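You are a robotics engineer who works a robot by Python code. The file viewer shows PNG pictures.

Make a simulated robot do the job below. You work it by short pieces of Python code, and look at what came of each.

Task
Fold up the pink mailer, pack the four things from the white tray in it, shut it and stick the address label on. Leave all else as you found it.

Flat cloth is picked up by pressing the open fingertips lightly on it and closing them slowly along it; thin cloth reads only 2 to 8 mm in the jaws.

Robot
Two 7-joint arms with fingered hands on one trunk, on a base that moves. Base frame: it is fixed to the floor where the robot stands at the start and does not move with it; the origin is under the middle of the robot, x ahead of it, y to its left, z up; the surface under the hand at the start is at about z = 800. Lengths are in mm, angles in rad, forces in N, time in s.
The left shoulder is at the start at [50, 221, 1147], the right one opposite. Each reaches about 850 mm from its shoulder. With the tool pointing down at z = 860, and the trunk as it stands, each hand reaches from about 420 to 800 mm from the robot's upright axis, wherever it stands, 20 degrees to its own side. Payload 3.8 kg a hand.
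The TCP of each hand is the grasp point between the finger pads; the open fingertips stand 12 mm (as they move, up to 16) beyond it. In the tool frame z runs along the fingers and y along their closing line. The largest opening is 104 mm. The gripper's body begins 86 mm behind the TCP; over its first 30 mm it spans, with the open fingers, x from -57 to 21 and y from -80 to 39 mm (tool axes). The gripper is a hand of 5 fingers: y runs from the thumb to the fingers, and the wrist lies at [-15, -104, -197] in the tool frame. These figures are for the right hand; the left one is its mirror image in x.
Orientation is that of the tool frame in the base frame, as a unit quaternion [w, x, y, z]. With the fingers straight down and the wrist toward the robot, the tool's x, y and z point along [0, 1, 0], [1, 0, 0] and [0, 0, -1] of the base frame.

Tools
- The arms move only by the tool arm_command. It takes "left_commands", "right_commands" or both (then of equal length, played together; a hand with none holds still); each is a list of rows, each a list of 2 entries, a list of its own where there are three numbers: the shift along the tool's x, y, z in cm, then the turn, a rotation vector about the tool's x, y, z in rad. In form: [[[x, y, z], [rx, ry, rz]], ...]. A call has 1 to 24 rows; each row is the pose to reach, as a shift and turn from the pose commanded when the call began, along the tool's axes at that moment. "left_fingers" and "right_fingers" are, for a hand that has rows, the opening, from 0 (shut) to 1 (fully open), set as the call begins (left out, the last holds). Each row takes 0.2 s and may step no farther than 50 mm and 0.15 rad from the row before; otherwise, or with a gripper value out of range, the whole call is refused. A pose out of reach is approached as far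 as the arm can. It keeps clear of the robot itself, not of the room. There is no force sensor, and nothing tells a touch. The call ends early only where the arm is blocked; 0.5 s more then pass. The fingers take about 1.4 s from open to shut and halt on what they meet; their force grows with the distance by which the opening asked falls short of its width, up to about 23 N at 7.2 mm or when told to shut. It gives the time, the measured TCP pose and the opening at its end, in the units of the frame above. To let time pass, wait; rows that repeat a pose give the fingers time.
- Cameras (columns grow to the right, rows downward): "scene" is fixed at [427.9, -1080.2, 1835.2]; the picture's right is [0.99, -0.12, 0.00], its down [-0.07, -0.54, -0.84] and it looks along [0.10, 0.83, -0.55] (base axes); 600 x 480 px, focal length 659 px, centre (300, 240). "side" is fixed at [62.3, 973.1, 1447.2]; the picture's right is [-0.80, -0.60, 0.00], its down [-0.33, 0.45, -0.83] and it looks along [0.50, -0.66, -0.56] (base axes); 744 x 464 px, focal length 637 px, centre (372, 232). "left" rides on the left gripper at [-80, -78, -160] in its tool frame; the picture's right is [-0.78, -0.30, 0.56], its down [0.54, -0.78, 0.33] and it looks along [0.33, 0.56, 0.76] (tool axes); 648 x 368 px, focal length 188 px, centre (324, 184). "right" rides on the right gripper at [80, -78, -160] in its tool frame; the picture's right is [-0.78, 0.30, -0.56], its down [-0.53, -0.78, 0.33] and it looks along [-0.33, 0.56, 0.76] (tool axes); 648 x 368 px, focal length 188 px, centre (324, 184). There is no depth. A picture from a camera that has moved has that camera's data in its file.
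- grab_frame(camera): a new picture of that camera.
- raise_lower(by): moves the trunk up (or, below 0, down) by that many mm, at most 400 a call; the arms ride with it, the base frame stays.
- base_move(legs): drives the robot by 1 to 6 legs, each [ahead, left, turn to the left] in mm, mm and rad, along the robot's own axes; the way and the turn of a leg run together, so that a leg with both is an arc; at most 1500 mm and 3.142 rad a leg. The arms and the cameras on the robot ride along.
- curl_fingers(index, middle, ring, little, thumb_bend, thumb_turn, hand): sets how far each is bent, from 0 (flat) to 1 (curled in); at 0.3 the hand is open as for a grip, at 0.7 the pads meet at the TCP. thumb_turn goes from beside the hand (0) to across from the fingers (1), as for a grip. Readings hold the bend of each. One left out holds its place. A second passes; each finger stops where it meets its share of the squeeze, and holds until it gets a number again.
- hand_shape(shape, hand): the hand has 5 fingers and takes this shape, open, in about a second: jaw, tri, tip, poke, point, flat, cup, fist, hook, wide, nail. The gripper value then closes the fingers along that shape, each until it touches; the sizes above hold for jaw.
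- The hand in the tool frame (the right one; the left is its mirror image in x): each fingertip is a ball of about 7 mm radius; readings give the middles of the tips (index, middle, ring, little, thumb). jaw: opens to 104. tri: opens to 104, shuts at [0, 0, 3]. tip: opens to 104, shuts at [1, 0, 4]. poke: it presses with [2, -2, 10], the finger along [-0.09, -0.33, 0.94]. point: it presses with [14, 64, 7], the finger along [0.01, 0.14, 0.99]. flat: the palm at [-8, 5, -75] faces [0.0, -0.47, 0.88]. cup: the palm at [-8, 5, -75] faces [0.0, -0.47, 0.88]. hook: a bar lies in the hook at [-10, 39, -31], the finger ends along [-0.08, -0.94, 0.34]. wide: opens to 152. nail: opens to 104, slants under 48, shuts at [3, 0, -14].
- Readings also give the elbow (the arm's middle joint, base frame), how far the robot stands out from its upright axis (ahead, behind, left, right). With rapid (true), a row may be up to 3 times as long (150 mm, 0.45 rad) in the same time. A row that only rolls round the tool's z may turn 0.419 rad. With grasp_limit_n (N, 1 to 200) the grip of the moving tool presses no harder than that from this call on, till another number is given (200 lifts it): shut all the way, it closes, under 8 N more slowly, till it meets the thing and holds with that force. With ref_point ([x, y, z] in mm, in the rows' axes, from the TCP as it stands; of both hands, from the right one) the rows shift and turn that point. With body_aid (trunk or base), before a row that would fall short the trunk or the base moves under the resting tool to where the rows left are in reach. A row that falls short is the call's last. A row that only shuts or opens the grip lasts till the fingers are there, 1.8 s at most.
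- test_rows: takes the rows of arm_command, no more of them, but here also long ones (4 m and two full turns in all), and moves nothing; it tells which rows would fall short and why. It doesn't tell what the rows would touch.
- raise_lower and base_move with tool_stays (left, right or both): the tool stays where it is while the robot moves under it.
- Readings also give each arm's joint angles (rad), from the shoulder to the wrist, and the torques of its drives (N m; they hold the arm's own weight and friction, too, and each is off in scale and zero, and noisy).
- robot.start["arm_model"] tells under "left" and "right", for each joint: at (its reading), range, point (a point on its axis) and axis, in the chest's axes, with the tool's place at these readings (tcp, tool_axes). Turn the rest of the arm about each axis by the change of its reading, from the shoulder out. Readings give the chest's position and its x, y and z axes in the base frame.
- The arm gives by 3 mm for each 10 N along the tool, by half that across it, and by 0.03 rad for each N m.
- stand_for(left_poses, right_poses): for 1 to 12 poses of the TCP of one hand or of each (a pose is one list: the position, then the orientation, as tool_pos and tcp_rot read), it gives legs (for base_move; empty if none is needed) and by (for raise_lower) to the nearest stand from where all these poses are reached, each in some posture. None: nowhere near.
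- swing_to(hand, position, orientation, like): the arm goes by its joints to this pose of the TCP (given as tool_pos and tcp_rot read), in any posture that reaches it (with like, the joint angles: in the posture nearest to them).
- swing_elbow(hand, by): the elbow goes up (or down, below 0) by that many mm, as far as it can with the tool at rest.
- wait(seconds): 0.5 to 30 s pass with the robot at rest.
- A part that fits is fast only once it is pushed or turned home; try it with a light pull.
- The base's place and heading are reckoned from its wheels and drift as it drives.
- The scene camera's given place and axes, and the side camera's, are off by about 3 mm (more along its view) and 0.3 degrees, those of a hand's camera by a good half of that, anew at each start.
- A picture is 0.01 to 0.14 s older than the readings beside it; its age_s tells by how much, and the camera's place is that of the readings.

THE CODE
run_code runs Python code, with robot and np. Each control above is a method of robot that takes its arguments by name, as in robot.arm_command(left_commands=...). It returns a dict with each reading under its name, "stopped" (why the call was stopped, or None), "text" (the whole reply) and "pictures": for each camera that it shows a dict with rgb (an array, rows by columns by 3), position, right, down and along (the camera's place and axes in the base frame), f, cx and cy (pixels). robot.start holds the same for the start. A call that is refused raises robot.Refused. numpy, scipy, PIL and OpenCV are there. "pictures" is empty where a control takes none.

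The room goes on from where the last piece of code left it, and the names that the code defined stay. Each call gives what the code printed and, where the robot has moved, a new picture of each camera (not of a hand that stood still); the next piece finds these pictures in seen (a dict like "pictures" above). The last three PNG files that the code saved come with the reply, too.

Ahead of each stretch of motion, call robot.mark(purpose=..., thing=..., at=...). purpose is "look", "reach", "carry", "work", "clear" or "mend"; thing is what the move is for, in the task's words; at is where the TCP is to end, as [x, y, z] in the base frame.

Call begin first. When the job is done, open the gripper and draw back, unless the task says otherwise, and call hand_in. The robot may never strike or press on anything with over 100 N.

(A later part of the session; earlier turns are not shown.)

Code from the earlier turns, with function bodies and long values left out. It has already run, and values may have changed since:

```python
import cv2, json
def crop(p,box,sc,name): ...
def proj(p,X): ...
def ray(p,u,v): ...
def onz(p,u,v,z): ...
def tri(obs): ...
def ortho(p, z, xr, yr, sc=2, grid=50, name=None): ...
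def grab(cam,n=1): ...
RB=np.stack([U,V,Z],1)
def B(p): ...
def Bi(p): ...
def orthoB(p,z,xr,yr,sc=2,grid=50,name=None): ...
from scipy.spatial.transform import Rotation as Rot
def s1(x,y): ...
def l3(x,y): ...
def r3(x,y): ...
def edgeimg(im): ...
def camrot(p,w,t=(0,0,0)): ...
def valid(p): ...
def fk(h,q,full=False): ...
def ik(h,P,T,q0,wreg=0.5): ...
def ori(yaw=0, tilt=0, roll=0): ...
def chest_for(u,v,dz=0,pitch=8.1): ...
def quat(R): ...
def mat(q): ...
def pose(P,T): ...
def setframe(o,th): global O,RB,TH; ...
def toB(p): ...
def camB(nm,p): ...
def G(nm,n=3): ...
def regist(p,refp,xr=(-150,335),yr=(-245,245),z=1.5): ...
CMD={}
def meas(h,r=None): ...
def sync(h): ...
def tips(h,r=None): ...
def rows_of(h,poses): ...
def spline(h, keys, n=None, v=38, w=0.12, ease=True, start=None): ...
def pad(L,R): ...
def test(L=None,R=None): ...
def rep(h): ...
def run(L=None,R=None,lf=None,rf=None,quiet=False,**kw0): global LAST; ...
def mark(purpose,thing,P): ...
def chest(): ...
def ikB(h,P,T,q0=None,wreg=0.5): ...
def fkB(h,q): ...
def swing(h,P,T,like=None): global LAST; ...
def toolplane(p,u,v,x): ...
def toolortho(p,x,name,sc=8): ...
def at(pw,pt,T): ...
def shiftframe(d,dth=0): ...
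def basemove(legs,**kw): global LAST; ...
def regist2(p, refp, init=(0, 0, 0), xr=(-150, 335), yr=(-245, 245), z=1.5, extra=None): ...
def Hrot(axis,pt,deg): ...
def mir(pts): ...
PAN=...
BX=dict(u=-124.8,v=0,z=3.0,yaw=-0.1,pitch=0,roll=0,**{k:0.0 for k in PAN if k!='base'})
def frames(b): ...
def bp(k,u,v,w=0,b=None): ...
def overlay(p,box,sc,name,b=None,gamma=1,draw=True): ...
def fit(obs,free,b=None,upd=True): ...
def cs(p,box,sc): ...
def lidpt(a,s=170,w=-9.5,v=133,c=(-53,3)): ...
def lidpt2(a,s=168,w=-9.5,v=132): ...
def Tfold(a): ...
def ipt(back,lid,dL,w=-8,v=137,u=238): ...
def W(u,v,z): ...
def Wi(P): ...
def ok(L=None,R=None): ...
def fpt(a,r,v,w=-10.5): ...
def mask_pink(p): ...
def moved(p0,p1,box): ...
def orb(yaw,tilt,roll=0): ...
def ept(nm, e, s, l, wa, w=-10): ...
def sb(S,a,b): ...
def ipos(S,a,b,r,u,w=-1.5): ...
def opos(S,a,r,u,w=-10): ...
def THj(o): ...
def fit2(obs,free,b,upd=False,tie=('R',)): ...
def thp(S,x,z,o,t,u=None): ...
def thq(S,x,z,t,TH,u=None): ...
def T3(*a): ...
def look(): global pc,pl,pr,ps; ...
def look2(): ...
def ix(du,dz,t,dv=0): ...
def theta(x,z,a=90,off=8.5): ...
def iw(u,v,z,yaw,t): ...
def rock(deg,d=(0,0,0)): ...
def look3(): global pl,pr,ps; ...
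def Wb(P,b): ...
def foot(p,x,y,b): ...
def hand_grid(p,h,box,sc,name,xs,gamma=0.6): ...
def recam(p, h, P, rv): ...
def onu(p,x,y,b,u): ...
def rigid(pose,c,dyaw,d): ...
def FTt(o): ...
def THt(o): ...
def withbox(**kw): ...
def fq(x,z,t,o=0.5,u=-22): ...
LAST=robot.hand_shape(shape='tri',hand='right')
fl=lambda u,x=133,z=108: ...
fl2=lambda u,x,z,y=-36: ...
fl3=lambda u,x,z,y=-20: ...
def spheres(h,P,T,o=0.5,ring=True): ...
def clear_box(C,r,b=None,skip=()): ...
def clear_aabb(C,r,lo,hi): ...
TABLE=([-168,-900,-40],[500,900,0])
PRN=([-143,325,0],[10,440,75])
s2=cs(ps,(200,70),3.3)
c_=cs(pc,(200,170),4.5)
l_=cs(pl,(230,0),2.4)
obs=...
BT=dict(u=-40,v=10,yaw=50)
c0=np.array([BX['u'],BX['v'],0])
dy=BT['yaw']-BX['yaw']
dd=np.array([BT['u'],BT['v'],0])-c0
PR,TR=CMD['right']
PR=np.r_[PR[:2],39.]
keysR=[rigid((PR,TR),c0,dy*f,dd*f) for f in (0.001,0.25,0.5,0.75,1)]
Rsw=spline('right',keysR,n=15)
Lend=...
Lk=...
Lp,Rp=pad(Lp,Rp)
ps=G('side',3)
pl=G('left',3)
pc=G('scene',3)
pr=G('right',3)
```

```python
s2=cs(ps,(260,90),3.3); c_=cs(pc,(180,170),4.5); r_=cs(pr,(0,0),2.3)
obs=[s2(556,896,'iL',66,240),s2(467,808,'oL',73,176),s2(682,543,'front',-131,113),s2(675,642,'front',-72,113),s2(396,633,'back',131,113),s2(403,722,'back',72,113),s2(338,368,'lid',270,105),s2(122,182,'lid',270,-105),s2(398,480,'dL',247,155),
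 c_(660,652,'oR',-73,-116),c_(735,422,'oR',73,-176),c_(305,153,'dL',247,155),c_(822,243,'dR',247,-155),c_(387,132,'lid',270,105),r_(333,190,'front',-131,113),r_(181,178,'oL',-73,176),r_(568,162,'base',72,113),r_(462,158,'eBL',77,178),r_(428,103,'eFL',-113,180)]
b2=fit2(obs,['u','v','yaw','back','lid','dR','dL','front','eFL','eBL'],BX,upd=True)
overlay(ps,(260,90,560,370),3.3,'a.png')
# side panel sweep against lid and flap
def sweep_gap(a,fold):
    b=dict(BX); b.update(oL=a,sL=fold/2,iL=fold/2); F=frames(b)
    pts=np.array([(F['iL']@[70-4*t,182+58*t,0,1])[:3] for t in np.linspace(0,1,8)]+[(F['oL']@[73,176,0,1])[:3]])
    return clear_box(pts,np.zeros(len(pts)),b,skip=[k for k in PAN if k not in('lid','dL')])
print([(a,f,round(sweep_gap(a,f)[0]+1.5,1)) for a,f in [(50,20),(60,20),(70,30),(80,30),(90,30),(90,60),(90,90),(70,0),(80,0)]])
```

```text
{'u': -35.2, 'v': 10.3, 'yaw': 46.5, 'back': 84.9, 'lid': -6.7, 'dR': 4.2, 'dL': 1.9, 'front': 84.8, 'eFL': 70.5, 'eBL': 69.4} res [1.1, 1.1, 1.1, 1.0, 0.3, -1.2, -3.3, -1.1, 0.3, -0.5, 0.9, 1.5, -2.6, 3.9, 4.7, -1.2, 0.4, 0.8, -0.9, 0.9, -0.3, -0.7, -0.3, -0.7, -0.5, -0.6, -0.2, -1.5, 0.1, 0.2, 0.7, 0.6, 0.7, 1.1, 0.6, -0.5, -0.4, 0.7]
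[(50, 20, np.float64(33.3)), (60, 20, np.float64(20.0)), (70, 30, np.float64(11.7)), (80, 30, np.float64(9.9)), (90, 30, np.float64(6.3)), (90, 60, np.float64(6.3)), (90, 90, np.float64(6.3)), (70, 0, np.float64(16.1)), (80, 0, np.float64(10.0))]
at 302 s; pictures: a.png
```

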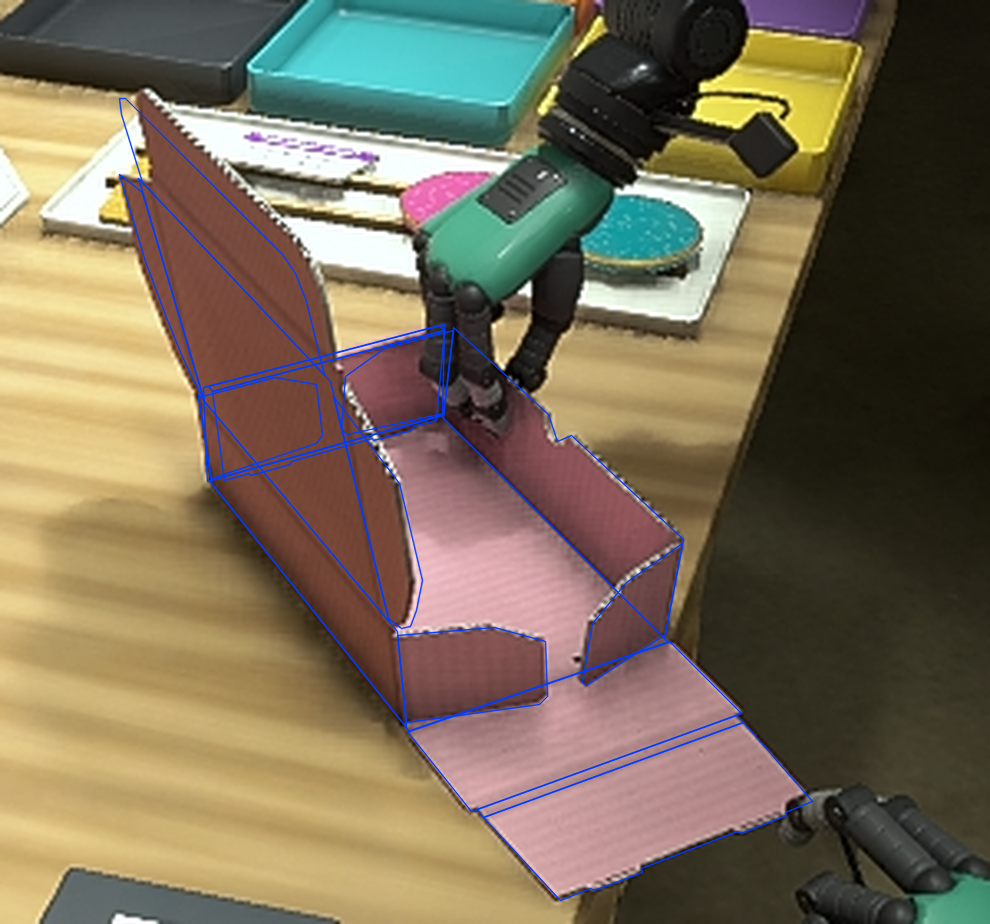

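```python
obs[7]=s2(122,182,'dR',247,-155)
b2=fit2(obs,['u','v','yaw','back','lid','dR','dL','front','eFL','eBL'],BX,upd=True)
O=0.45
g=lambda x,z,t,u=-20: fq(x,z,t,O,u)
part1=[g(258,-12,75),g(240,-20,78),g(216,-17,78),g(208,25,78),g(196,52,77)]
part2=[g(168,83,75),g(135,98,72),g(101.5,100,68),g(86,93,51),g(72.5,76,32),g(66,53,14),g(72,39,4),(W(-12,112,34),orb(-90,0))]
L=spline('left',part1,n=15)
for P,T in L[::2]:
    C,r=spheres('left',P,T,O); print(np.round(Wi(P)),clear_aabb(C,r,*TABLE))
print('all',ok(spline('left',part1+part2,n=24),None))
PR,TR=CMD['right']; R=spline('right',[(np.r_[PR[:2],33.],TR)],n=4)
if ok(L,R):
    mark('work','left side panel: lift it up',L[-1][0])
    run(L,R,lf=O)
ps=G('side',3); pr=G('right',3)
overlay(ps,(350,210,560,400),4.8,'a.png'); overlay(pr,(20,0,300,170),3.6,'b.png',gamma=0.8,draw=False)
```

```text
{'u': -36.0, 'v': 9.2, 'yaw': 45.9, 'back': 85.2, 'lid': -4.9, 'dR': -3.7, 'dL': -2.9, 'front': 85.4, 'eFL': 70.2, 'eBL': 69.0} res [0.2, 1.0, 0.6, 0.7, 0.4, -1.0, -3.0, -0.9, 0.4, -0.9, 0.8, 1.1, 0.8, 1.9, -1.0, -2.4, 0.2, 0.2, -1.4, 1.5, -0.3, -0.1, 0.0, -0.6, -0.2, -0.2, -0.6, -0.7, -0.4, -0.7, 0.4, -0.1, 1.1, 1.6, 0.5, -0.3, -0.5, 0.9]
[-41. 285.  -9.] (78.4, 1)
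[-30. 279. -27.] (65.4, 1)
[-19. 269. -41.] (52.4, 1)
[-20. 244. -49.] (36.0, 1)
[-20. 224. -43.] (22.0, 1)
[-20. 220. -16.] (22.2, 1)
[-20. 213.  10.] (30.9, 15)
[-20. 207.  23.] (26.3, 15)
all True
EXTRA ["left joints allow a turn about the tool's z of: [3.491, -2.269]", "right joints allow a turn about the tool's z of: [0.0, 0.0]"]
left P [451.2 203.1 822.4] err [649.7  64.5 799.2] rot [-0.007 -0.002 -0.005] w 46.4 elbow [ 29. 369. 945.]
   q [-0.178, 0.309, -0.117, 1.349, -0.417, 1.154, 0.696] tau [6.78, 1.1, 0.94, 7.47, 0.78, 1.02, 0.12]
   tips tool [[-9.0, 30.8, 4.1], [8.3, 30.3, 4.2], [25.0, -7.0, -54.4], [36.5, -8.0, -60.7], [0.6, -32.8, 2.4]]
   index [452.7 189.3 851.6] thumb [448.1 206.9 789.9]
right P [604.7 -18.6 840.6] err [649.8  63.3 807.6] rot [ 0.002 -0.009 -0.006] w 0.0 elbow [ 327. -301. 1197.]
   q [1.607, 0.592, -2.091, 1.415, 1.716, -0.349, -0.122] tau [12.32, -1.28, 5.64, 1.7, 0.29, 0.14, 0.13]
   tips tool [[10.1, 3.8, 4.3], [-6.6, 1.2, 3.4], [-24.7, -4.2, -64.9], [-38.0, -6.0, -70.9], [2.9, -9.3, 2.7]]
   index [599.6  -9.1 836.5] thumb [596.6 -23.8 837.5]
at 305 s; pictures: scene, left, side, a.png, b.png
```

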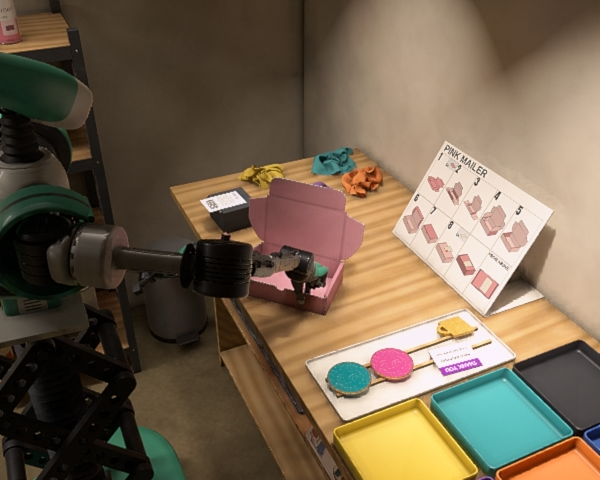

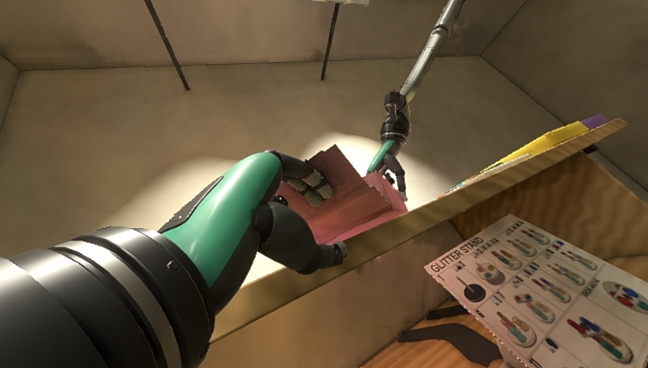

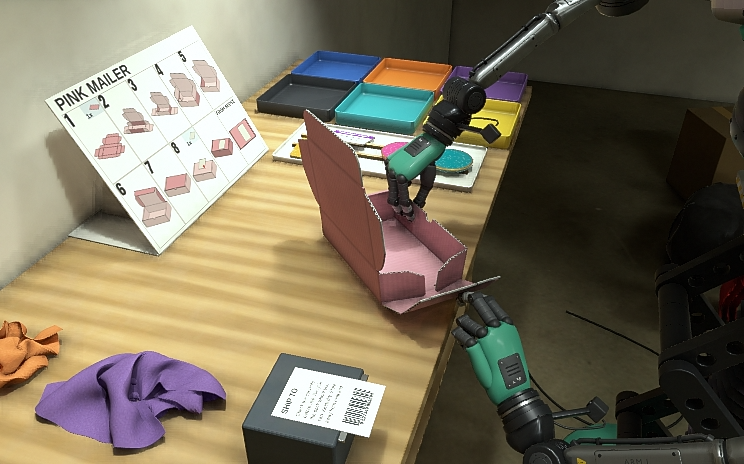

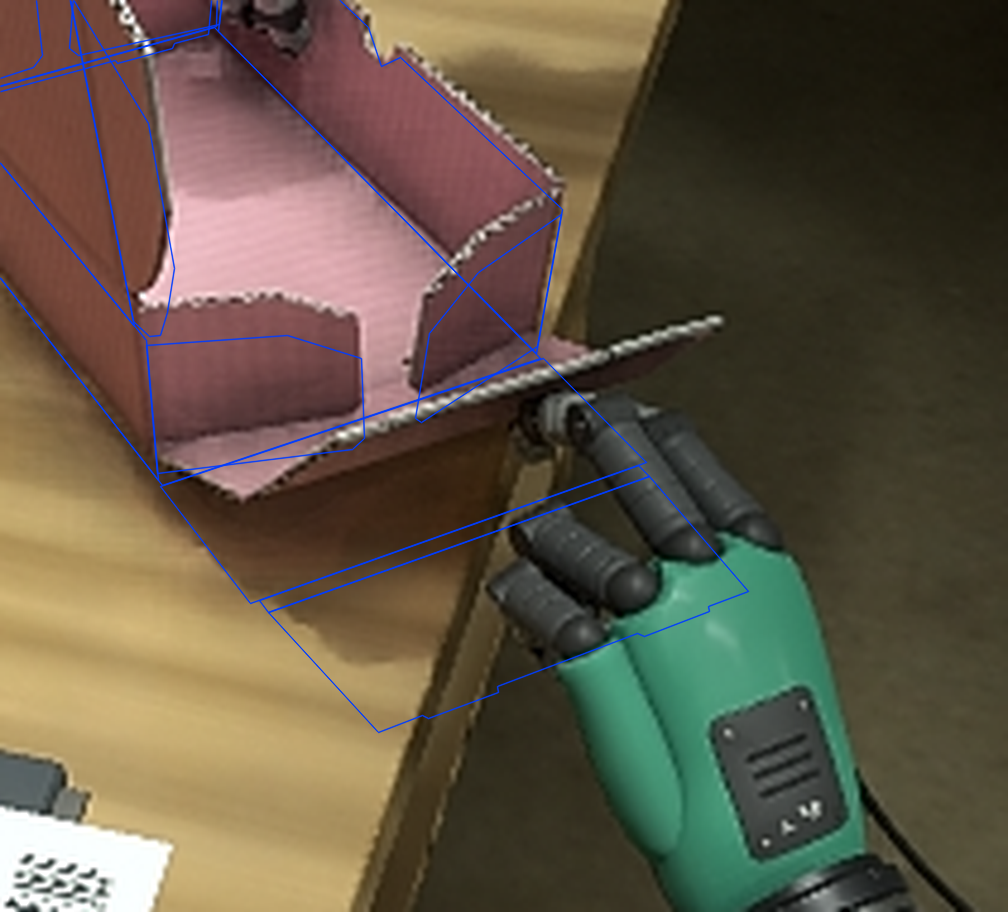

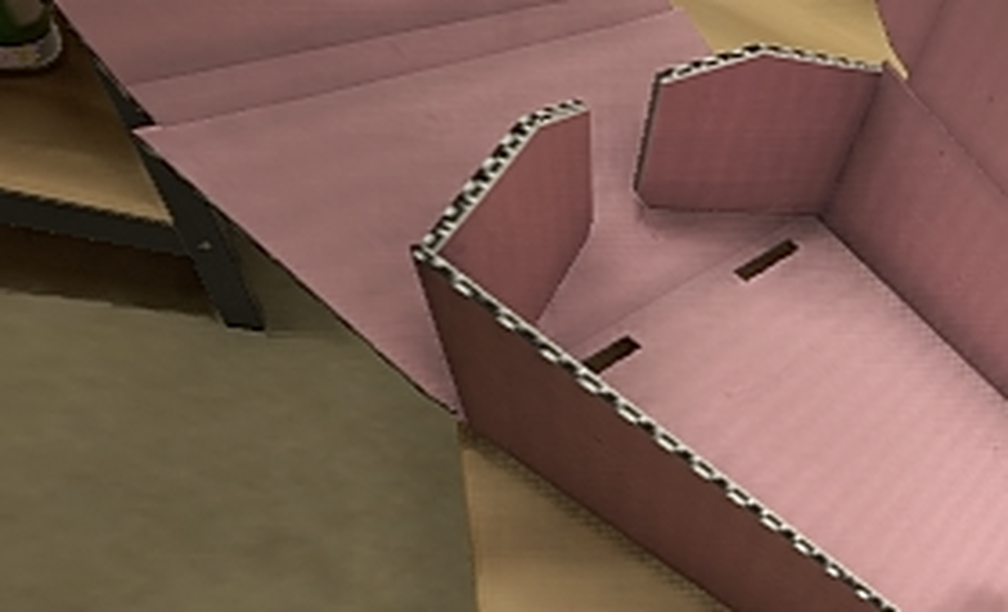

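```python
import linecache,re
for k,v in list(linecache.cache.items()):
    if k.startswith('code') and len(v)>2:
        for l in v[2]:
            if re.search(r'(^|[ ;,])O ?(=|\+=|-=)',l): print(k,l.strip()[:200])
Oest=np.array([509.9,292.7,837.1])-RB@np.array([-75.6,57.8,37.1]); print(Oest)
O=Oest; OP=0.45
g=lambda x,z,t,u=-20: fq(x,z,t,OP,u)
rep('left'); rep('right')
```

```text
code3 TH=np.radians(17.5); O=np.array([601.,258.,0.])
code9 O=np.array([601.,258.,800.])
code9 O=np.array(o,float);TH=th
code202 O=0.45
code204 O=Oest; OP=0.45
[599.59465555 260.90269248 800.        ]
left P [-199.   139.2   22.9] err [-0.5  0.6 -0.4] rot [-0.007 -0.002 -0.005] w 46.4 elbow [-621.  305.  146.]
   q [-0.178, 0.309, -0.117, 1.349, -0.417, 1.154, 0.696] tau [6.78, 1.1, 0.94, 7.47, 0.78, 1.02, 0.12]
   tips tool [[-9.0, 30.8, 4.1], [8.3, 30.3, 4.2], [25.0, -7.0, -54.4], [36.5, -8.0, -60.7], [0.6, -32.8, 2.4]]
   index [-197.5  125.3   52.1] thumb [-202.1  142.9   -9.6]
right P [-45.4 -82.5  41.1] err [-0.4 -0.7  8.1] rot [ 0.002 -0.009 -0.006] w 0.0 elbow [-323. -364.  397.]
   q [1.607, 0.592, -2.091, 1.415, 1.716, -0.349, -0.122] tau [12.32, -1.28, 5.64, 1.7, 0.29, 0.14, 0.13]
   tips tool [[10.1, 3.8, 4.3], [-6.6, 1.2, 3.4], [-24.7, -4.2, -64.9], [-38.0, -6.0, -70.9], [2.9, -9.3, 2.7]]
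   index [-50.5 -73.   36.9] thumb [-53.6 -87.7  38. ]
at 305 s; pictures: none, as the robot has not moved
```

```python
pr=G('right',4); pl=G('left',4)
s3=cs(ps,(350,210),4.8); r_=cs(pr,(20,0),3.6)
obs=[s3(720,320,'iL',-66,240),s3(338,438,'iL',66,240),s3(243,497,'oL',73,176),s3(158,455,'back',72,113),s3(138,312,'back',131,113),s3(558,186,'front',-131,113),s3(358,320,'eBL',113,180),s3(425,295,'eFL',-113,180),s3(381,66,'front',-121,0),
 r_(135,130,'oL',-73,176),r_(673,12,'oL',73,176),r_(420,252,'front',-131,113),r_(460,415,'front',-72,113),r_(818,213,'base',72,113),r_(882,66,'back',131,113),r_(642,200,'eBL',77,178),r_(585,105,'eFL',-113,180),r_(657,80,'eBL',113,180)]
b0=dict(BX); b0.update(oL=20,sL=15,iL=15)
b2=fit2(obs,['u','v','z','yaw','roll','pitch','back','front','eFL','eBL','oL','iL'],b0,tie=('L',))
overlay(ps,(350,210,560,400),4.8,'a.png',b=b2); overlay(pl,(260,120,440,290),5.5,'b.png',gamma=0.7,b=b2)
print(np.round([Wb(t,b2) for t in tips('left')],1))
```

```text
{'u': -37.2, 'v': 13.3, 'z': 5.1, 'yaw': 45.6, 'roll': 4.5, 'pitch': 1.4, 'back': 85.3, 'front': 84.3, 'eFL': 71.0, 'eBL': 70.1, 'oL': 19.8, 'iL': 15.7} res [0.1, -0.2, -0.3, 0.2, 0.0, 2.1, -0.5, 0.4, 0.6, -1.3, 1.0, -0.0, -0.0, 0.7, 0.3, 0.6, 0.0, 0.1, -1.2, -0.2, 1.2, -1.4, -0.2, -0.4, 1.9, 1.4, -0.9, 1.2, 0.8, -0.3, -0.4, -0.7, 0.1, 0.2, 0.9, 0.5]
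[[-30.9 196.1  35.3]
 [-13.6 196.1  34.3]
 [  2.4 259.3   5.2]
 [ 13.9 265.7   4.8]
 [-23.  206.7 -27.6]]
at 305 s; pictures: a.png, b.png
```

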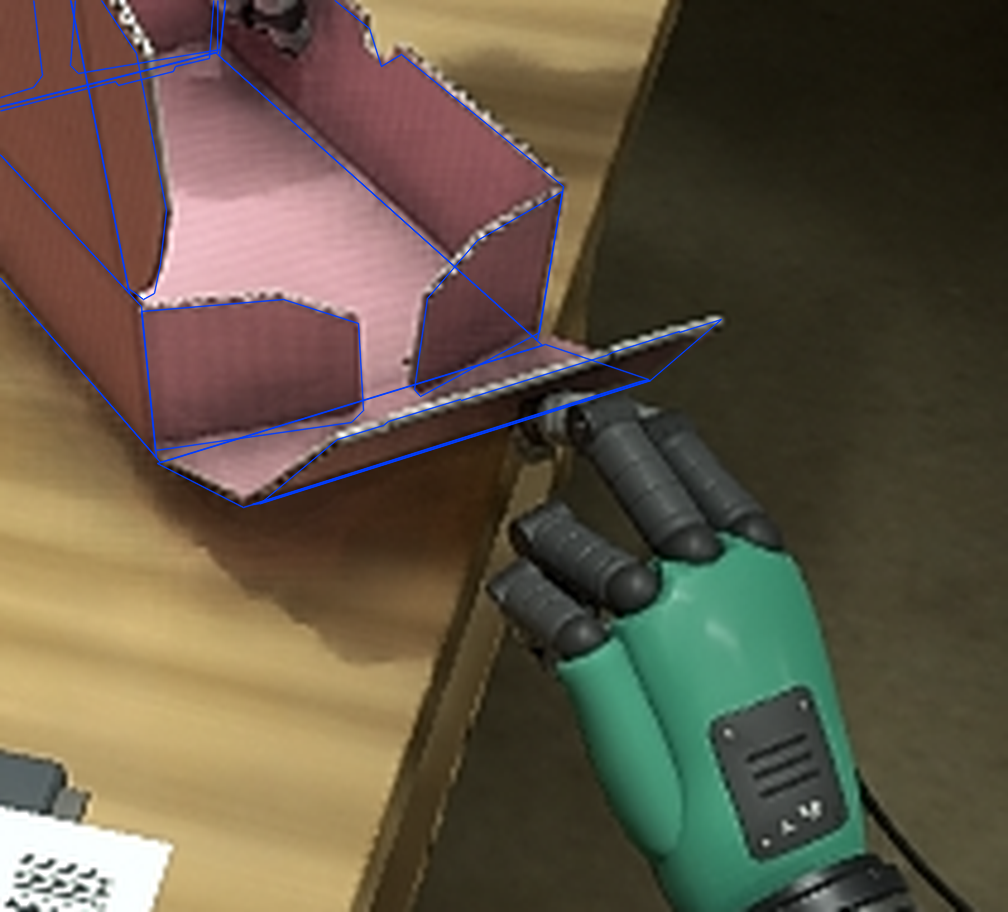

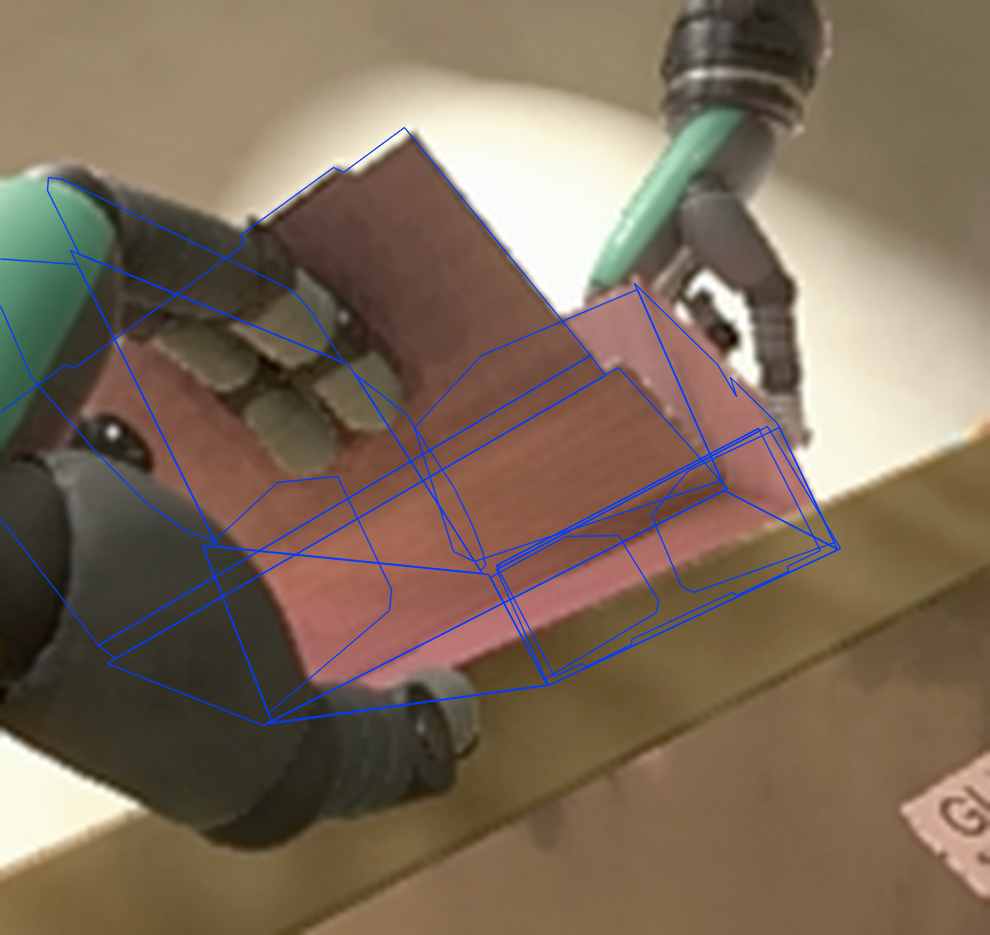

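```python
L=spline('left',[g(176,67,77),g(156,76,77),g(138,87,76)],n=9)
for P,T in L[::2]:
    C,r=spheres('left',P,T,OP); print(np.round(Wi(P)),clear_aabb(C,r,*TABLE))
if ok(L,None):
    mark('work','left side panel: raise it against the ears',L[-1][0])
    run(L,None)
rep('right')
ps=G('side',3); pr=G('right',3); pl=G('left',3)
overlay(ps,(340,170,550,370),4.8,'a.png',draw=False); overlay(pr,(20,0,300,170),3.6,'b.png',gamma=0.8,draw=False); overlay(pl,(260,120,440,290),5.5,'c.png',gamma=0.7,draw=False)
```

```text
[-20. 203.  26.] (23.9, 15)
[-20. 189.  37.] (14.5, 15)
[-20. 173.  44.] (8.9, 15)
[-20. 158.  52.] (13.7, 16)
[-20. 149.  58.] (16.4, 16)
EXTRA ["left joints allow a turn about the tool's z of: [3.491, -1.571]"]
left P [-159.9  102.    57.2] err [-2.7  3.4 -1.3] rot [-0.002  0.001 -0.003] w 40.8 elbow [-605.  297.  142.]
   q [-0.113, 0.29, -0.176, 1.456, -0.457, 0.962, 0.744] tau [9.19, -0.77, 0.52, 9.07, 0.71, 0.8, 0.23]
   tips tool [[-8.0, 24.3, 3.0], [8.8, 24.5, 2.5], [25.1, -7.4, -59.8], [35.9, -7.2, -66.7], [1.2, -26.0, 1.8]]
   index [-159.2   90.2   80.1] thumb [-162.3  106.    31.5]
right P [-45.1 -83.3  43.4] err [-0.1 -1.4 10.4] rot [ 0.002 -0.012 -0.006] w 0.0 elbow [-322. -362.  401.]
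   q [1.607, 0.592, -2.089, 1.415, 1.717, -0.349, -0.124] tau [10.91, -1.8, 4.96, 2.22, 0.4, -0.14, 0.14]
   tips tool [[9.4, 4.3, 4.2], [-10.2, 2.2, 3.8], [-24.7, -4.2, -64.9], [-38.0, -6.0, -70.9], [1.1, -7.8, 2.1]]
   index [-49.4 -73.8  39.3] thumb [-50.9 -88.4  40.9]
at 308 s; pictures: scene, left, side, a.png, b.png, c.png
```

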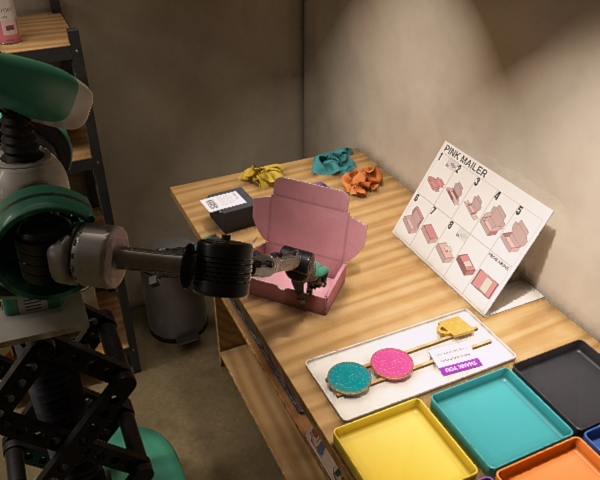

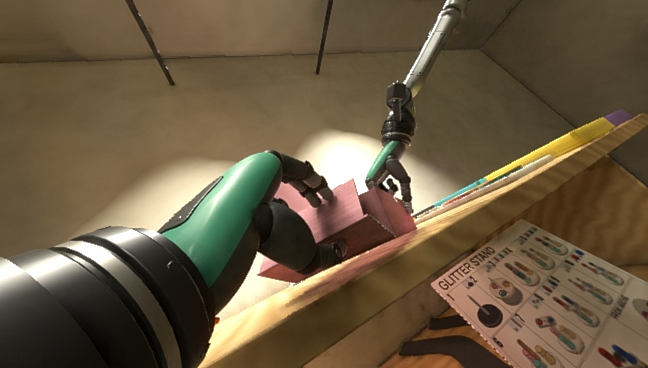

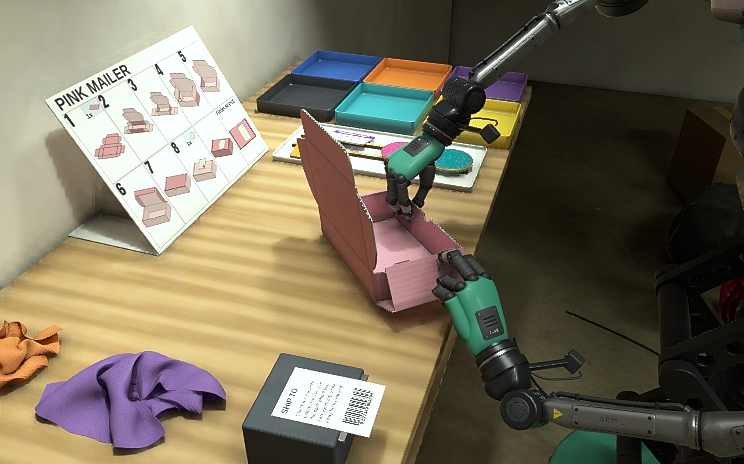

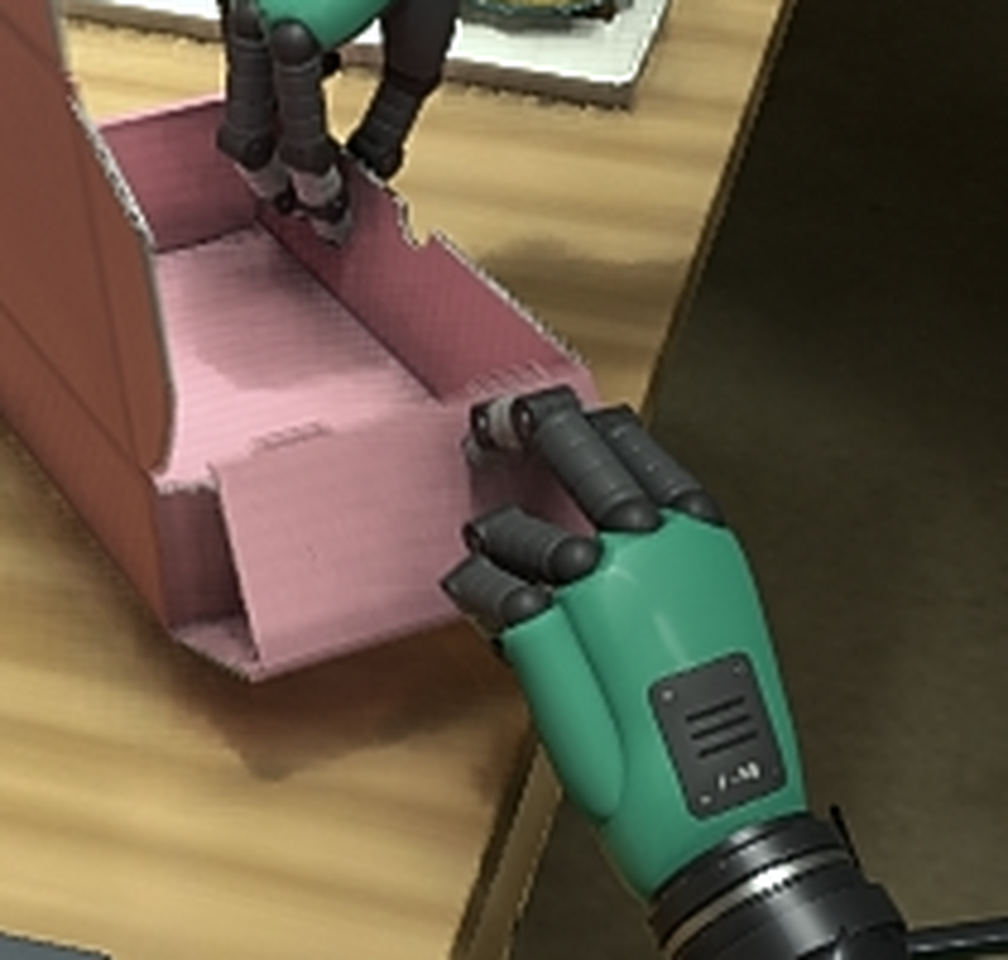

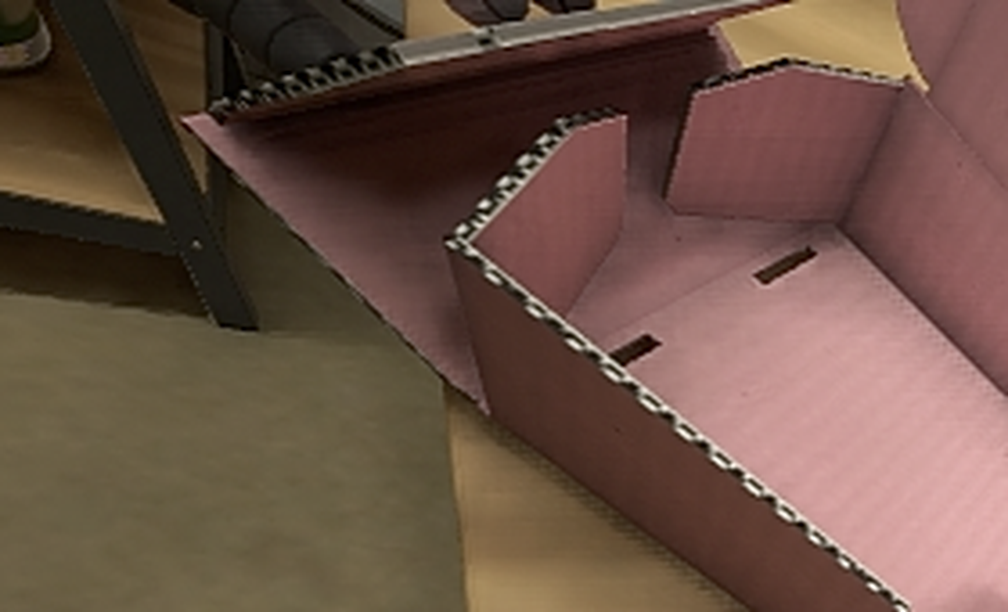

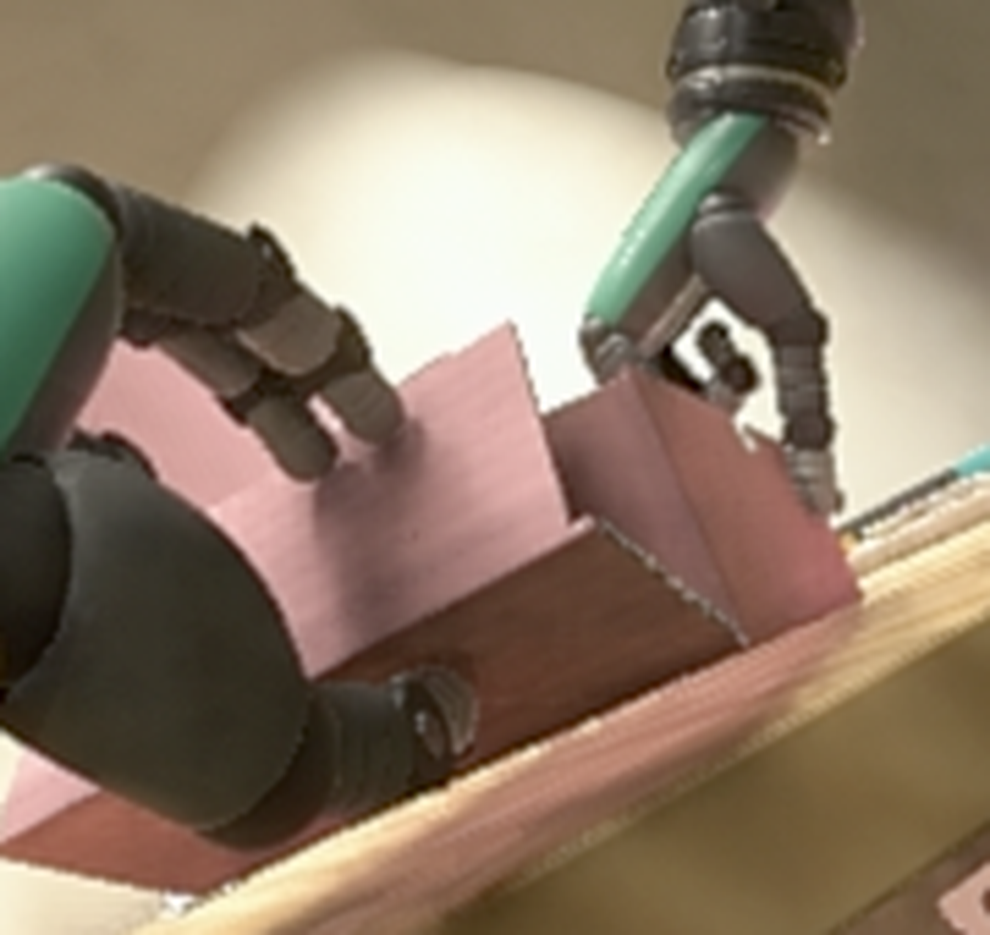

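```python
s3=cs(ps,(340,170),4.8); r_=cs(pr,(20,0),3.6); l_=cs(pl,(260,120),5.5)
obs=[s3(212,467,'iL',66,240),s3(252,678,'oL',73,176),s3(168,632,'back',72,113),s3(155,482,'back',131,113),s3(417,247,'front',-121,0),s3(257,222,'base',-70,-108),
 r_(185,120,'oL',-73,176),r_(455,243,'front',-131,113),r_(487,412,'front',-72,113),r_(838,222,'base',72,113),r_(903,82,'back',131,113),r_(670,207,'eBL',77,178),r_(622,113,'eFL',-113,180),r_(694,90,'eBL',113,180),
 l_(512,322,'iL',-66,240),l_(590,520,'oL',-73,176),l_(750,643,'oL',-73,116),l_(630,370,'front',-131,113),l_(860,597,'front',-72,-113)]
b0=dict(b2); b0.update(oL=25,sL=55,iL=55)
b3=fit2(obs,['u','v','z','yaw','roll','pitch','back','front','eFL','eBL','oL','iL'],b0,tie=('L',))
overlay(ps,(340,170,550,370),4.8,'a.png',b=b3); overlay(pr,(20,0,300,170),3.6,'b.png',gamma=0.8,b=b3)
print(np.round([Wb(t,b3) for t in tips('left')],1)); print(LAST['left_bend'])
F=frames(b3)
for k,u,v in [('oL',0,176),('iL',0,240),('eFL',-77,178),('eBL',77,178),('eFL',-113,180),('eFL',-126,157)]: print(k,np.round(Wb((F[k]@[u,v,0,1])[:3],b3),1),np.round((F[k]@[u,v,0,1])[2],1))
```

```text
{'u': -29.7, 'v': 9.7, 'z': 9.2, 'yaw': 44.0, 'roll': 3.1, 'pitch': 0.8, 'back': 85.4, 'front': 84.0, 'eFL': 71.8, 'eBL': 70.5, 'oL': 24.6, 'iL': 53.7} res [1.2, 0.8, -0.2, -0.6, 1.1, 0.7, 0.7, 1.0, -0.1, -0.9, 1.2, 1.7, 0.2, -0.7, -0.7, -1.1, 2.6, 1.1, 0.1, 1.6, 1.6, -1.6, 0.2, -0.1, 0.2, -0.3, -0.5, 0.4, -0.1, 0.4, 1.2, -0.4, 0.1, 0.4, -0.5, 0.1, 0.5, 0.4]
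[[-36.1 151.5  66.4]
 [-19.4 152.4  66.4]
 [ -5.4 220.1  46.6]
 [  5.2 227.1  47.9]
 [-28.2 162.4  17.1]]
[0.57, 0.57, 0.98, 0.99, 0.54, 1.0]
oL [  0.  170.5  28. ] 43.3
iL [  0.  132.9  77. ] 90.1
eFL [-11.1 133.3  14.5] 27.6
eBL [ 11.3 134.7  12.9] 26.4
eFL [-13.  133.9  50.5] 63.6
eFL [-36.1 126.7  61.1] 73.5
at 308 s; pictures: a.png, b.png
```

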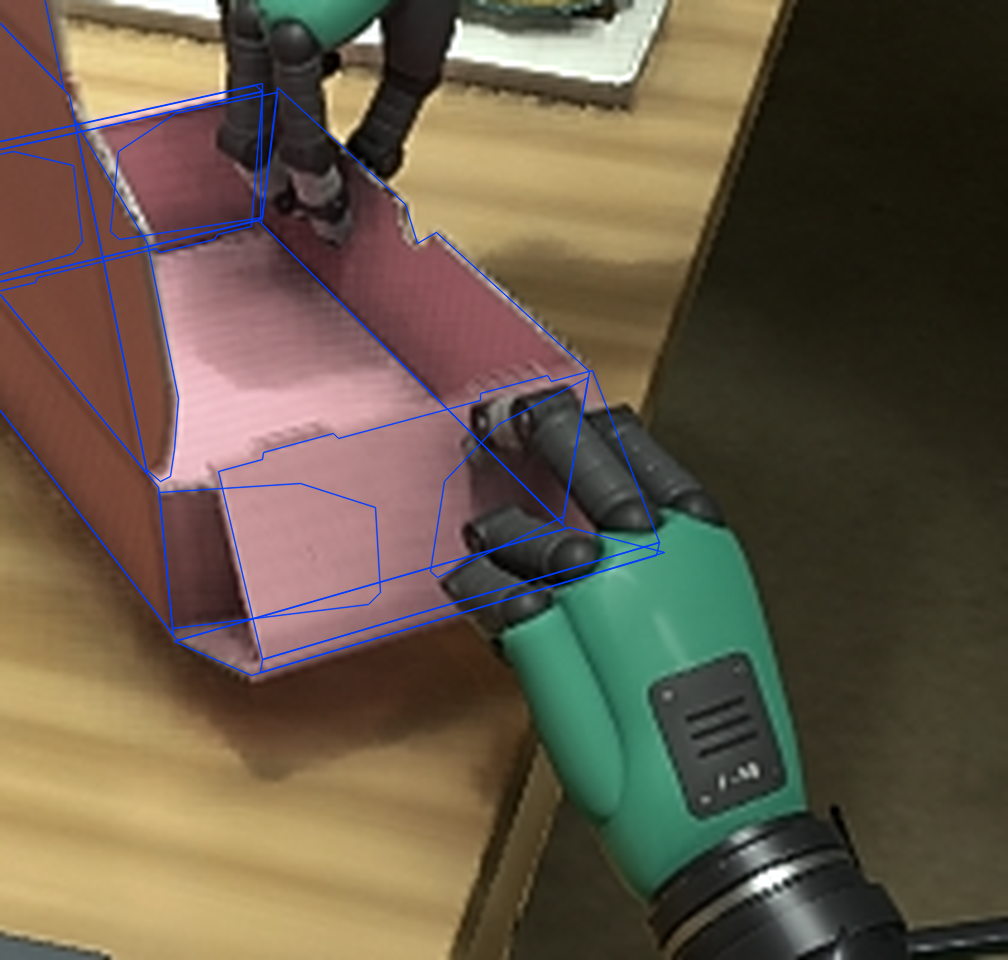

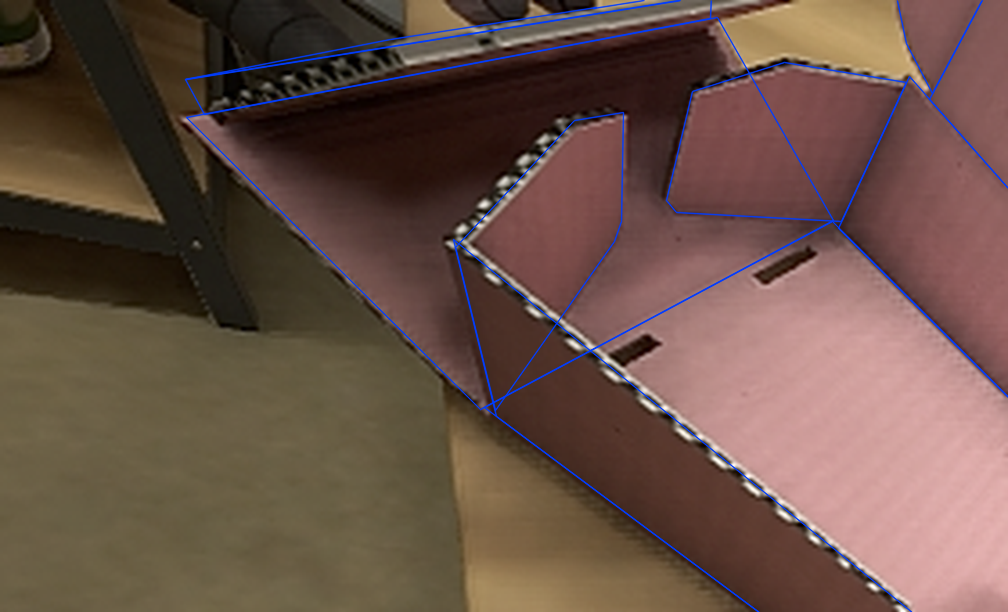

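```python
BX.update(u=-30.5,v=9.7,yaw=44.2,front=84.5,back=85.3,eFL=71.8,eBL=70.5)
mq=lambda x,z,t,u=-27: at(W(u,x,z),np.array([0,-0.5,3.2]),orb(-90,t))
print(np.round(Wi(meas('left')[0]),1))
L=spline('left',[mq(156,44,73),mq(155,33,67)],n=6)
for P,T in L[::2]+L[-1:]:
    C,r=spheres('left',P,T,0.28); print(np.round(Wi(P)),clear_aabb(C,r,*TABLE))
if ok(L,None):
    mark('work','left inner wall: fold it down onto the ears to push them in',L[-1][0])
    run(L,None,lf=0.28)
rep('right')
ps=G('side',3); pr=G('right',3); pl=G('left',3)
overlay(ps,(340,170,550,370),4.8,'a.png',draw=False); overlay(pr,(20,0,300,170),3.6,'b.png',gamma=0.8,draw=False); overlay(pl,(260,120,440,290),5.5,'c.png',gamma=0.7,draw=False)
```

```text
[-28.4 156.4  57.2]
[-28. 155.  54.] (20.2, 16)
[-27. 159.  42.] (11.4, 16)
[-27. 158.  35.] (6.0, 15)
[-27. 158.  35.] (5.5, 15)
EXTRA ["left joints allow a turn about the tool's z of: [3.491, -1.745]"]
left P [-161.1  105.7   37.2] err [-1.3  1.7  2.5] rot [-0.008 -0.002 -0.003] w 28.2 elbow [-601.  321.  149.]
   q [-0.124, 0.38, -0.22, 1.508, -0.51, 0.838, 0.827] tau [6.09, 1.8, 1.5, 6.83, 0.22, 0.22, 0.15]
   tips tool [[-8.8, 20.5, 3.1], [9.5, 22.5, 4.4], [24.4, -6.5, -60.6], [37.3, -6.4, -67.4], [0.5, -21.1, 3.1]]
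   index [-159.9   91.9   55. ] thumb [-164.5  109.7   16.5]
right P [-47.4 -82.5  37.9] err [-2.4 -0.7  4.9] rot [ 0.001 -0.006 -0.004] w 0.0 elbow [-321. -363.  398.]
   q [1.604, 0.586, -2.094, 1.415, 1.712, -0.346, -0.117] tau [16.04, 0.03, 7.31, 0.06, 0.09, 0.27, 0.13]
   tips tool [[6.6, 5.2, 4.0], [-9.3, 4.1, 2.9], [-24.7, -4.2, -64.9], [-38.0, -6.0, -70.9], [0.0, -8.9, 2.2]]
   index [-49.  -74.2  34.1] thumb [-53.1 -89.3  35.3]
at 310 s; pictures: scene, right, left, side, a.png, b.png, c.png
```

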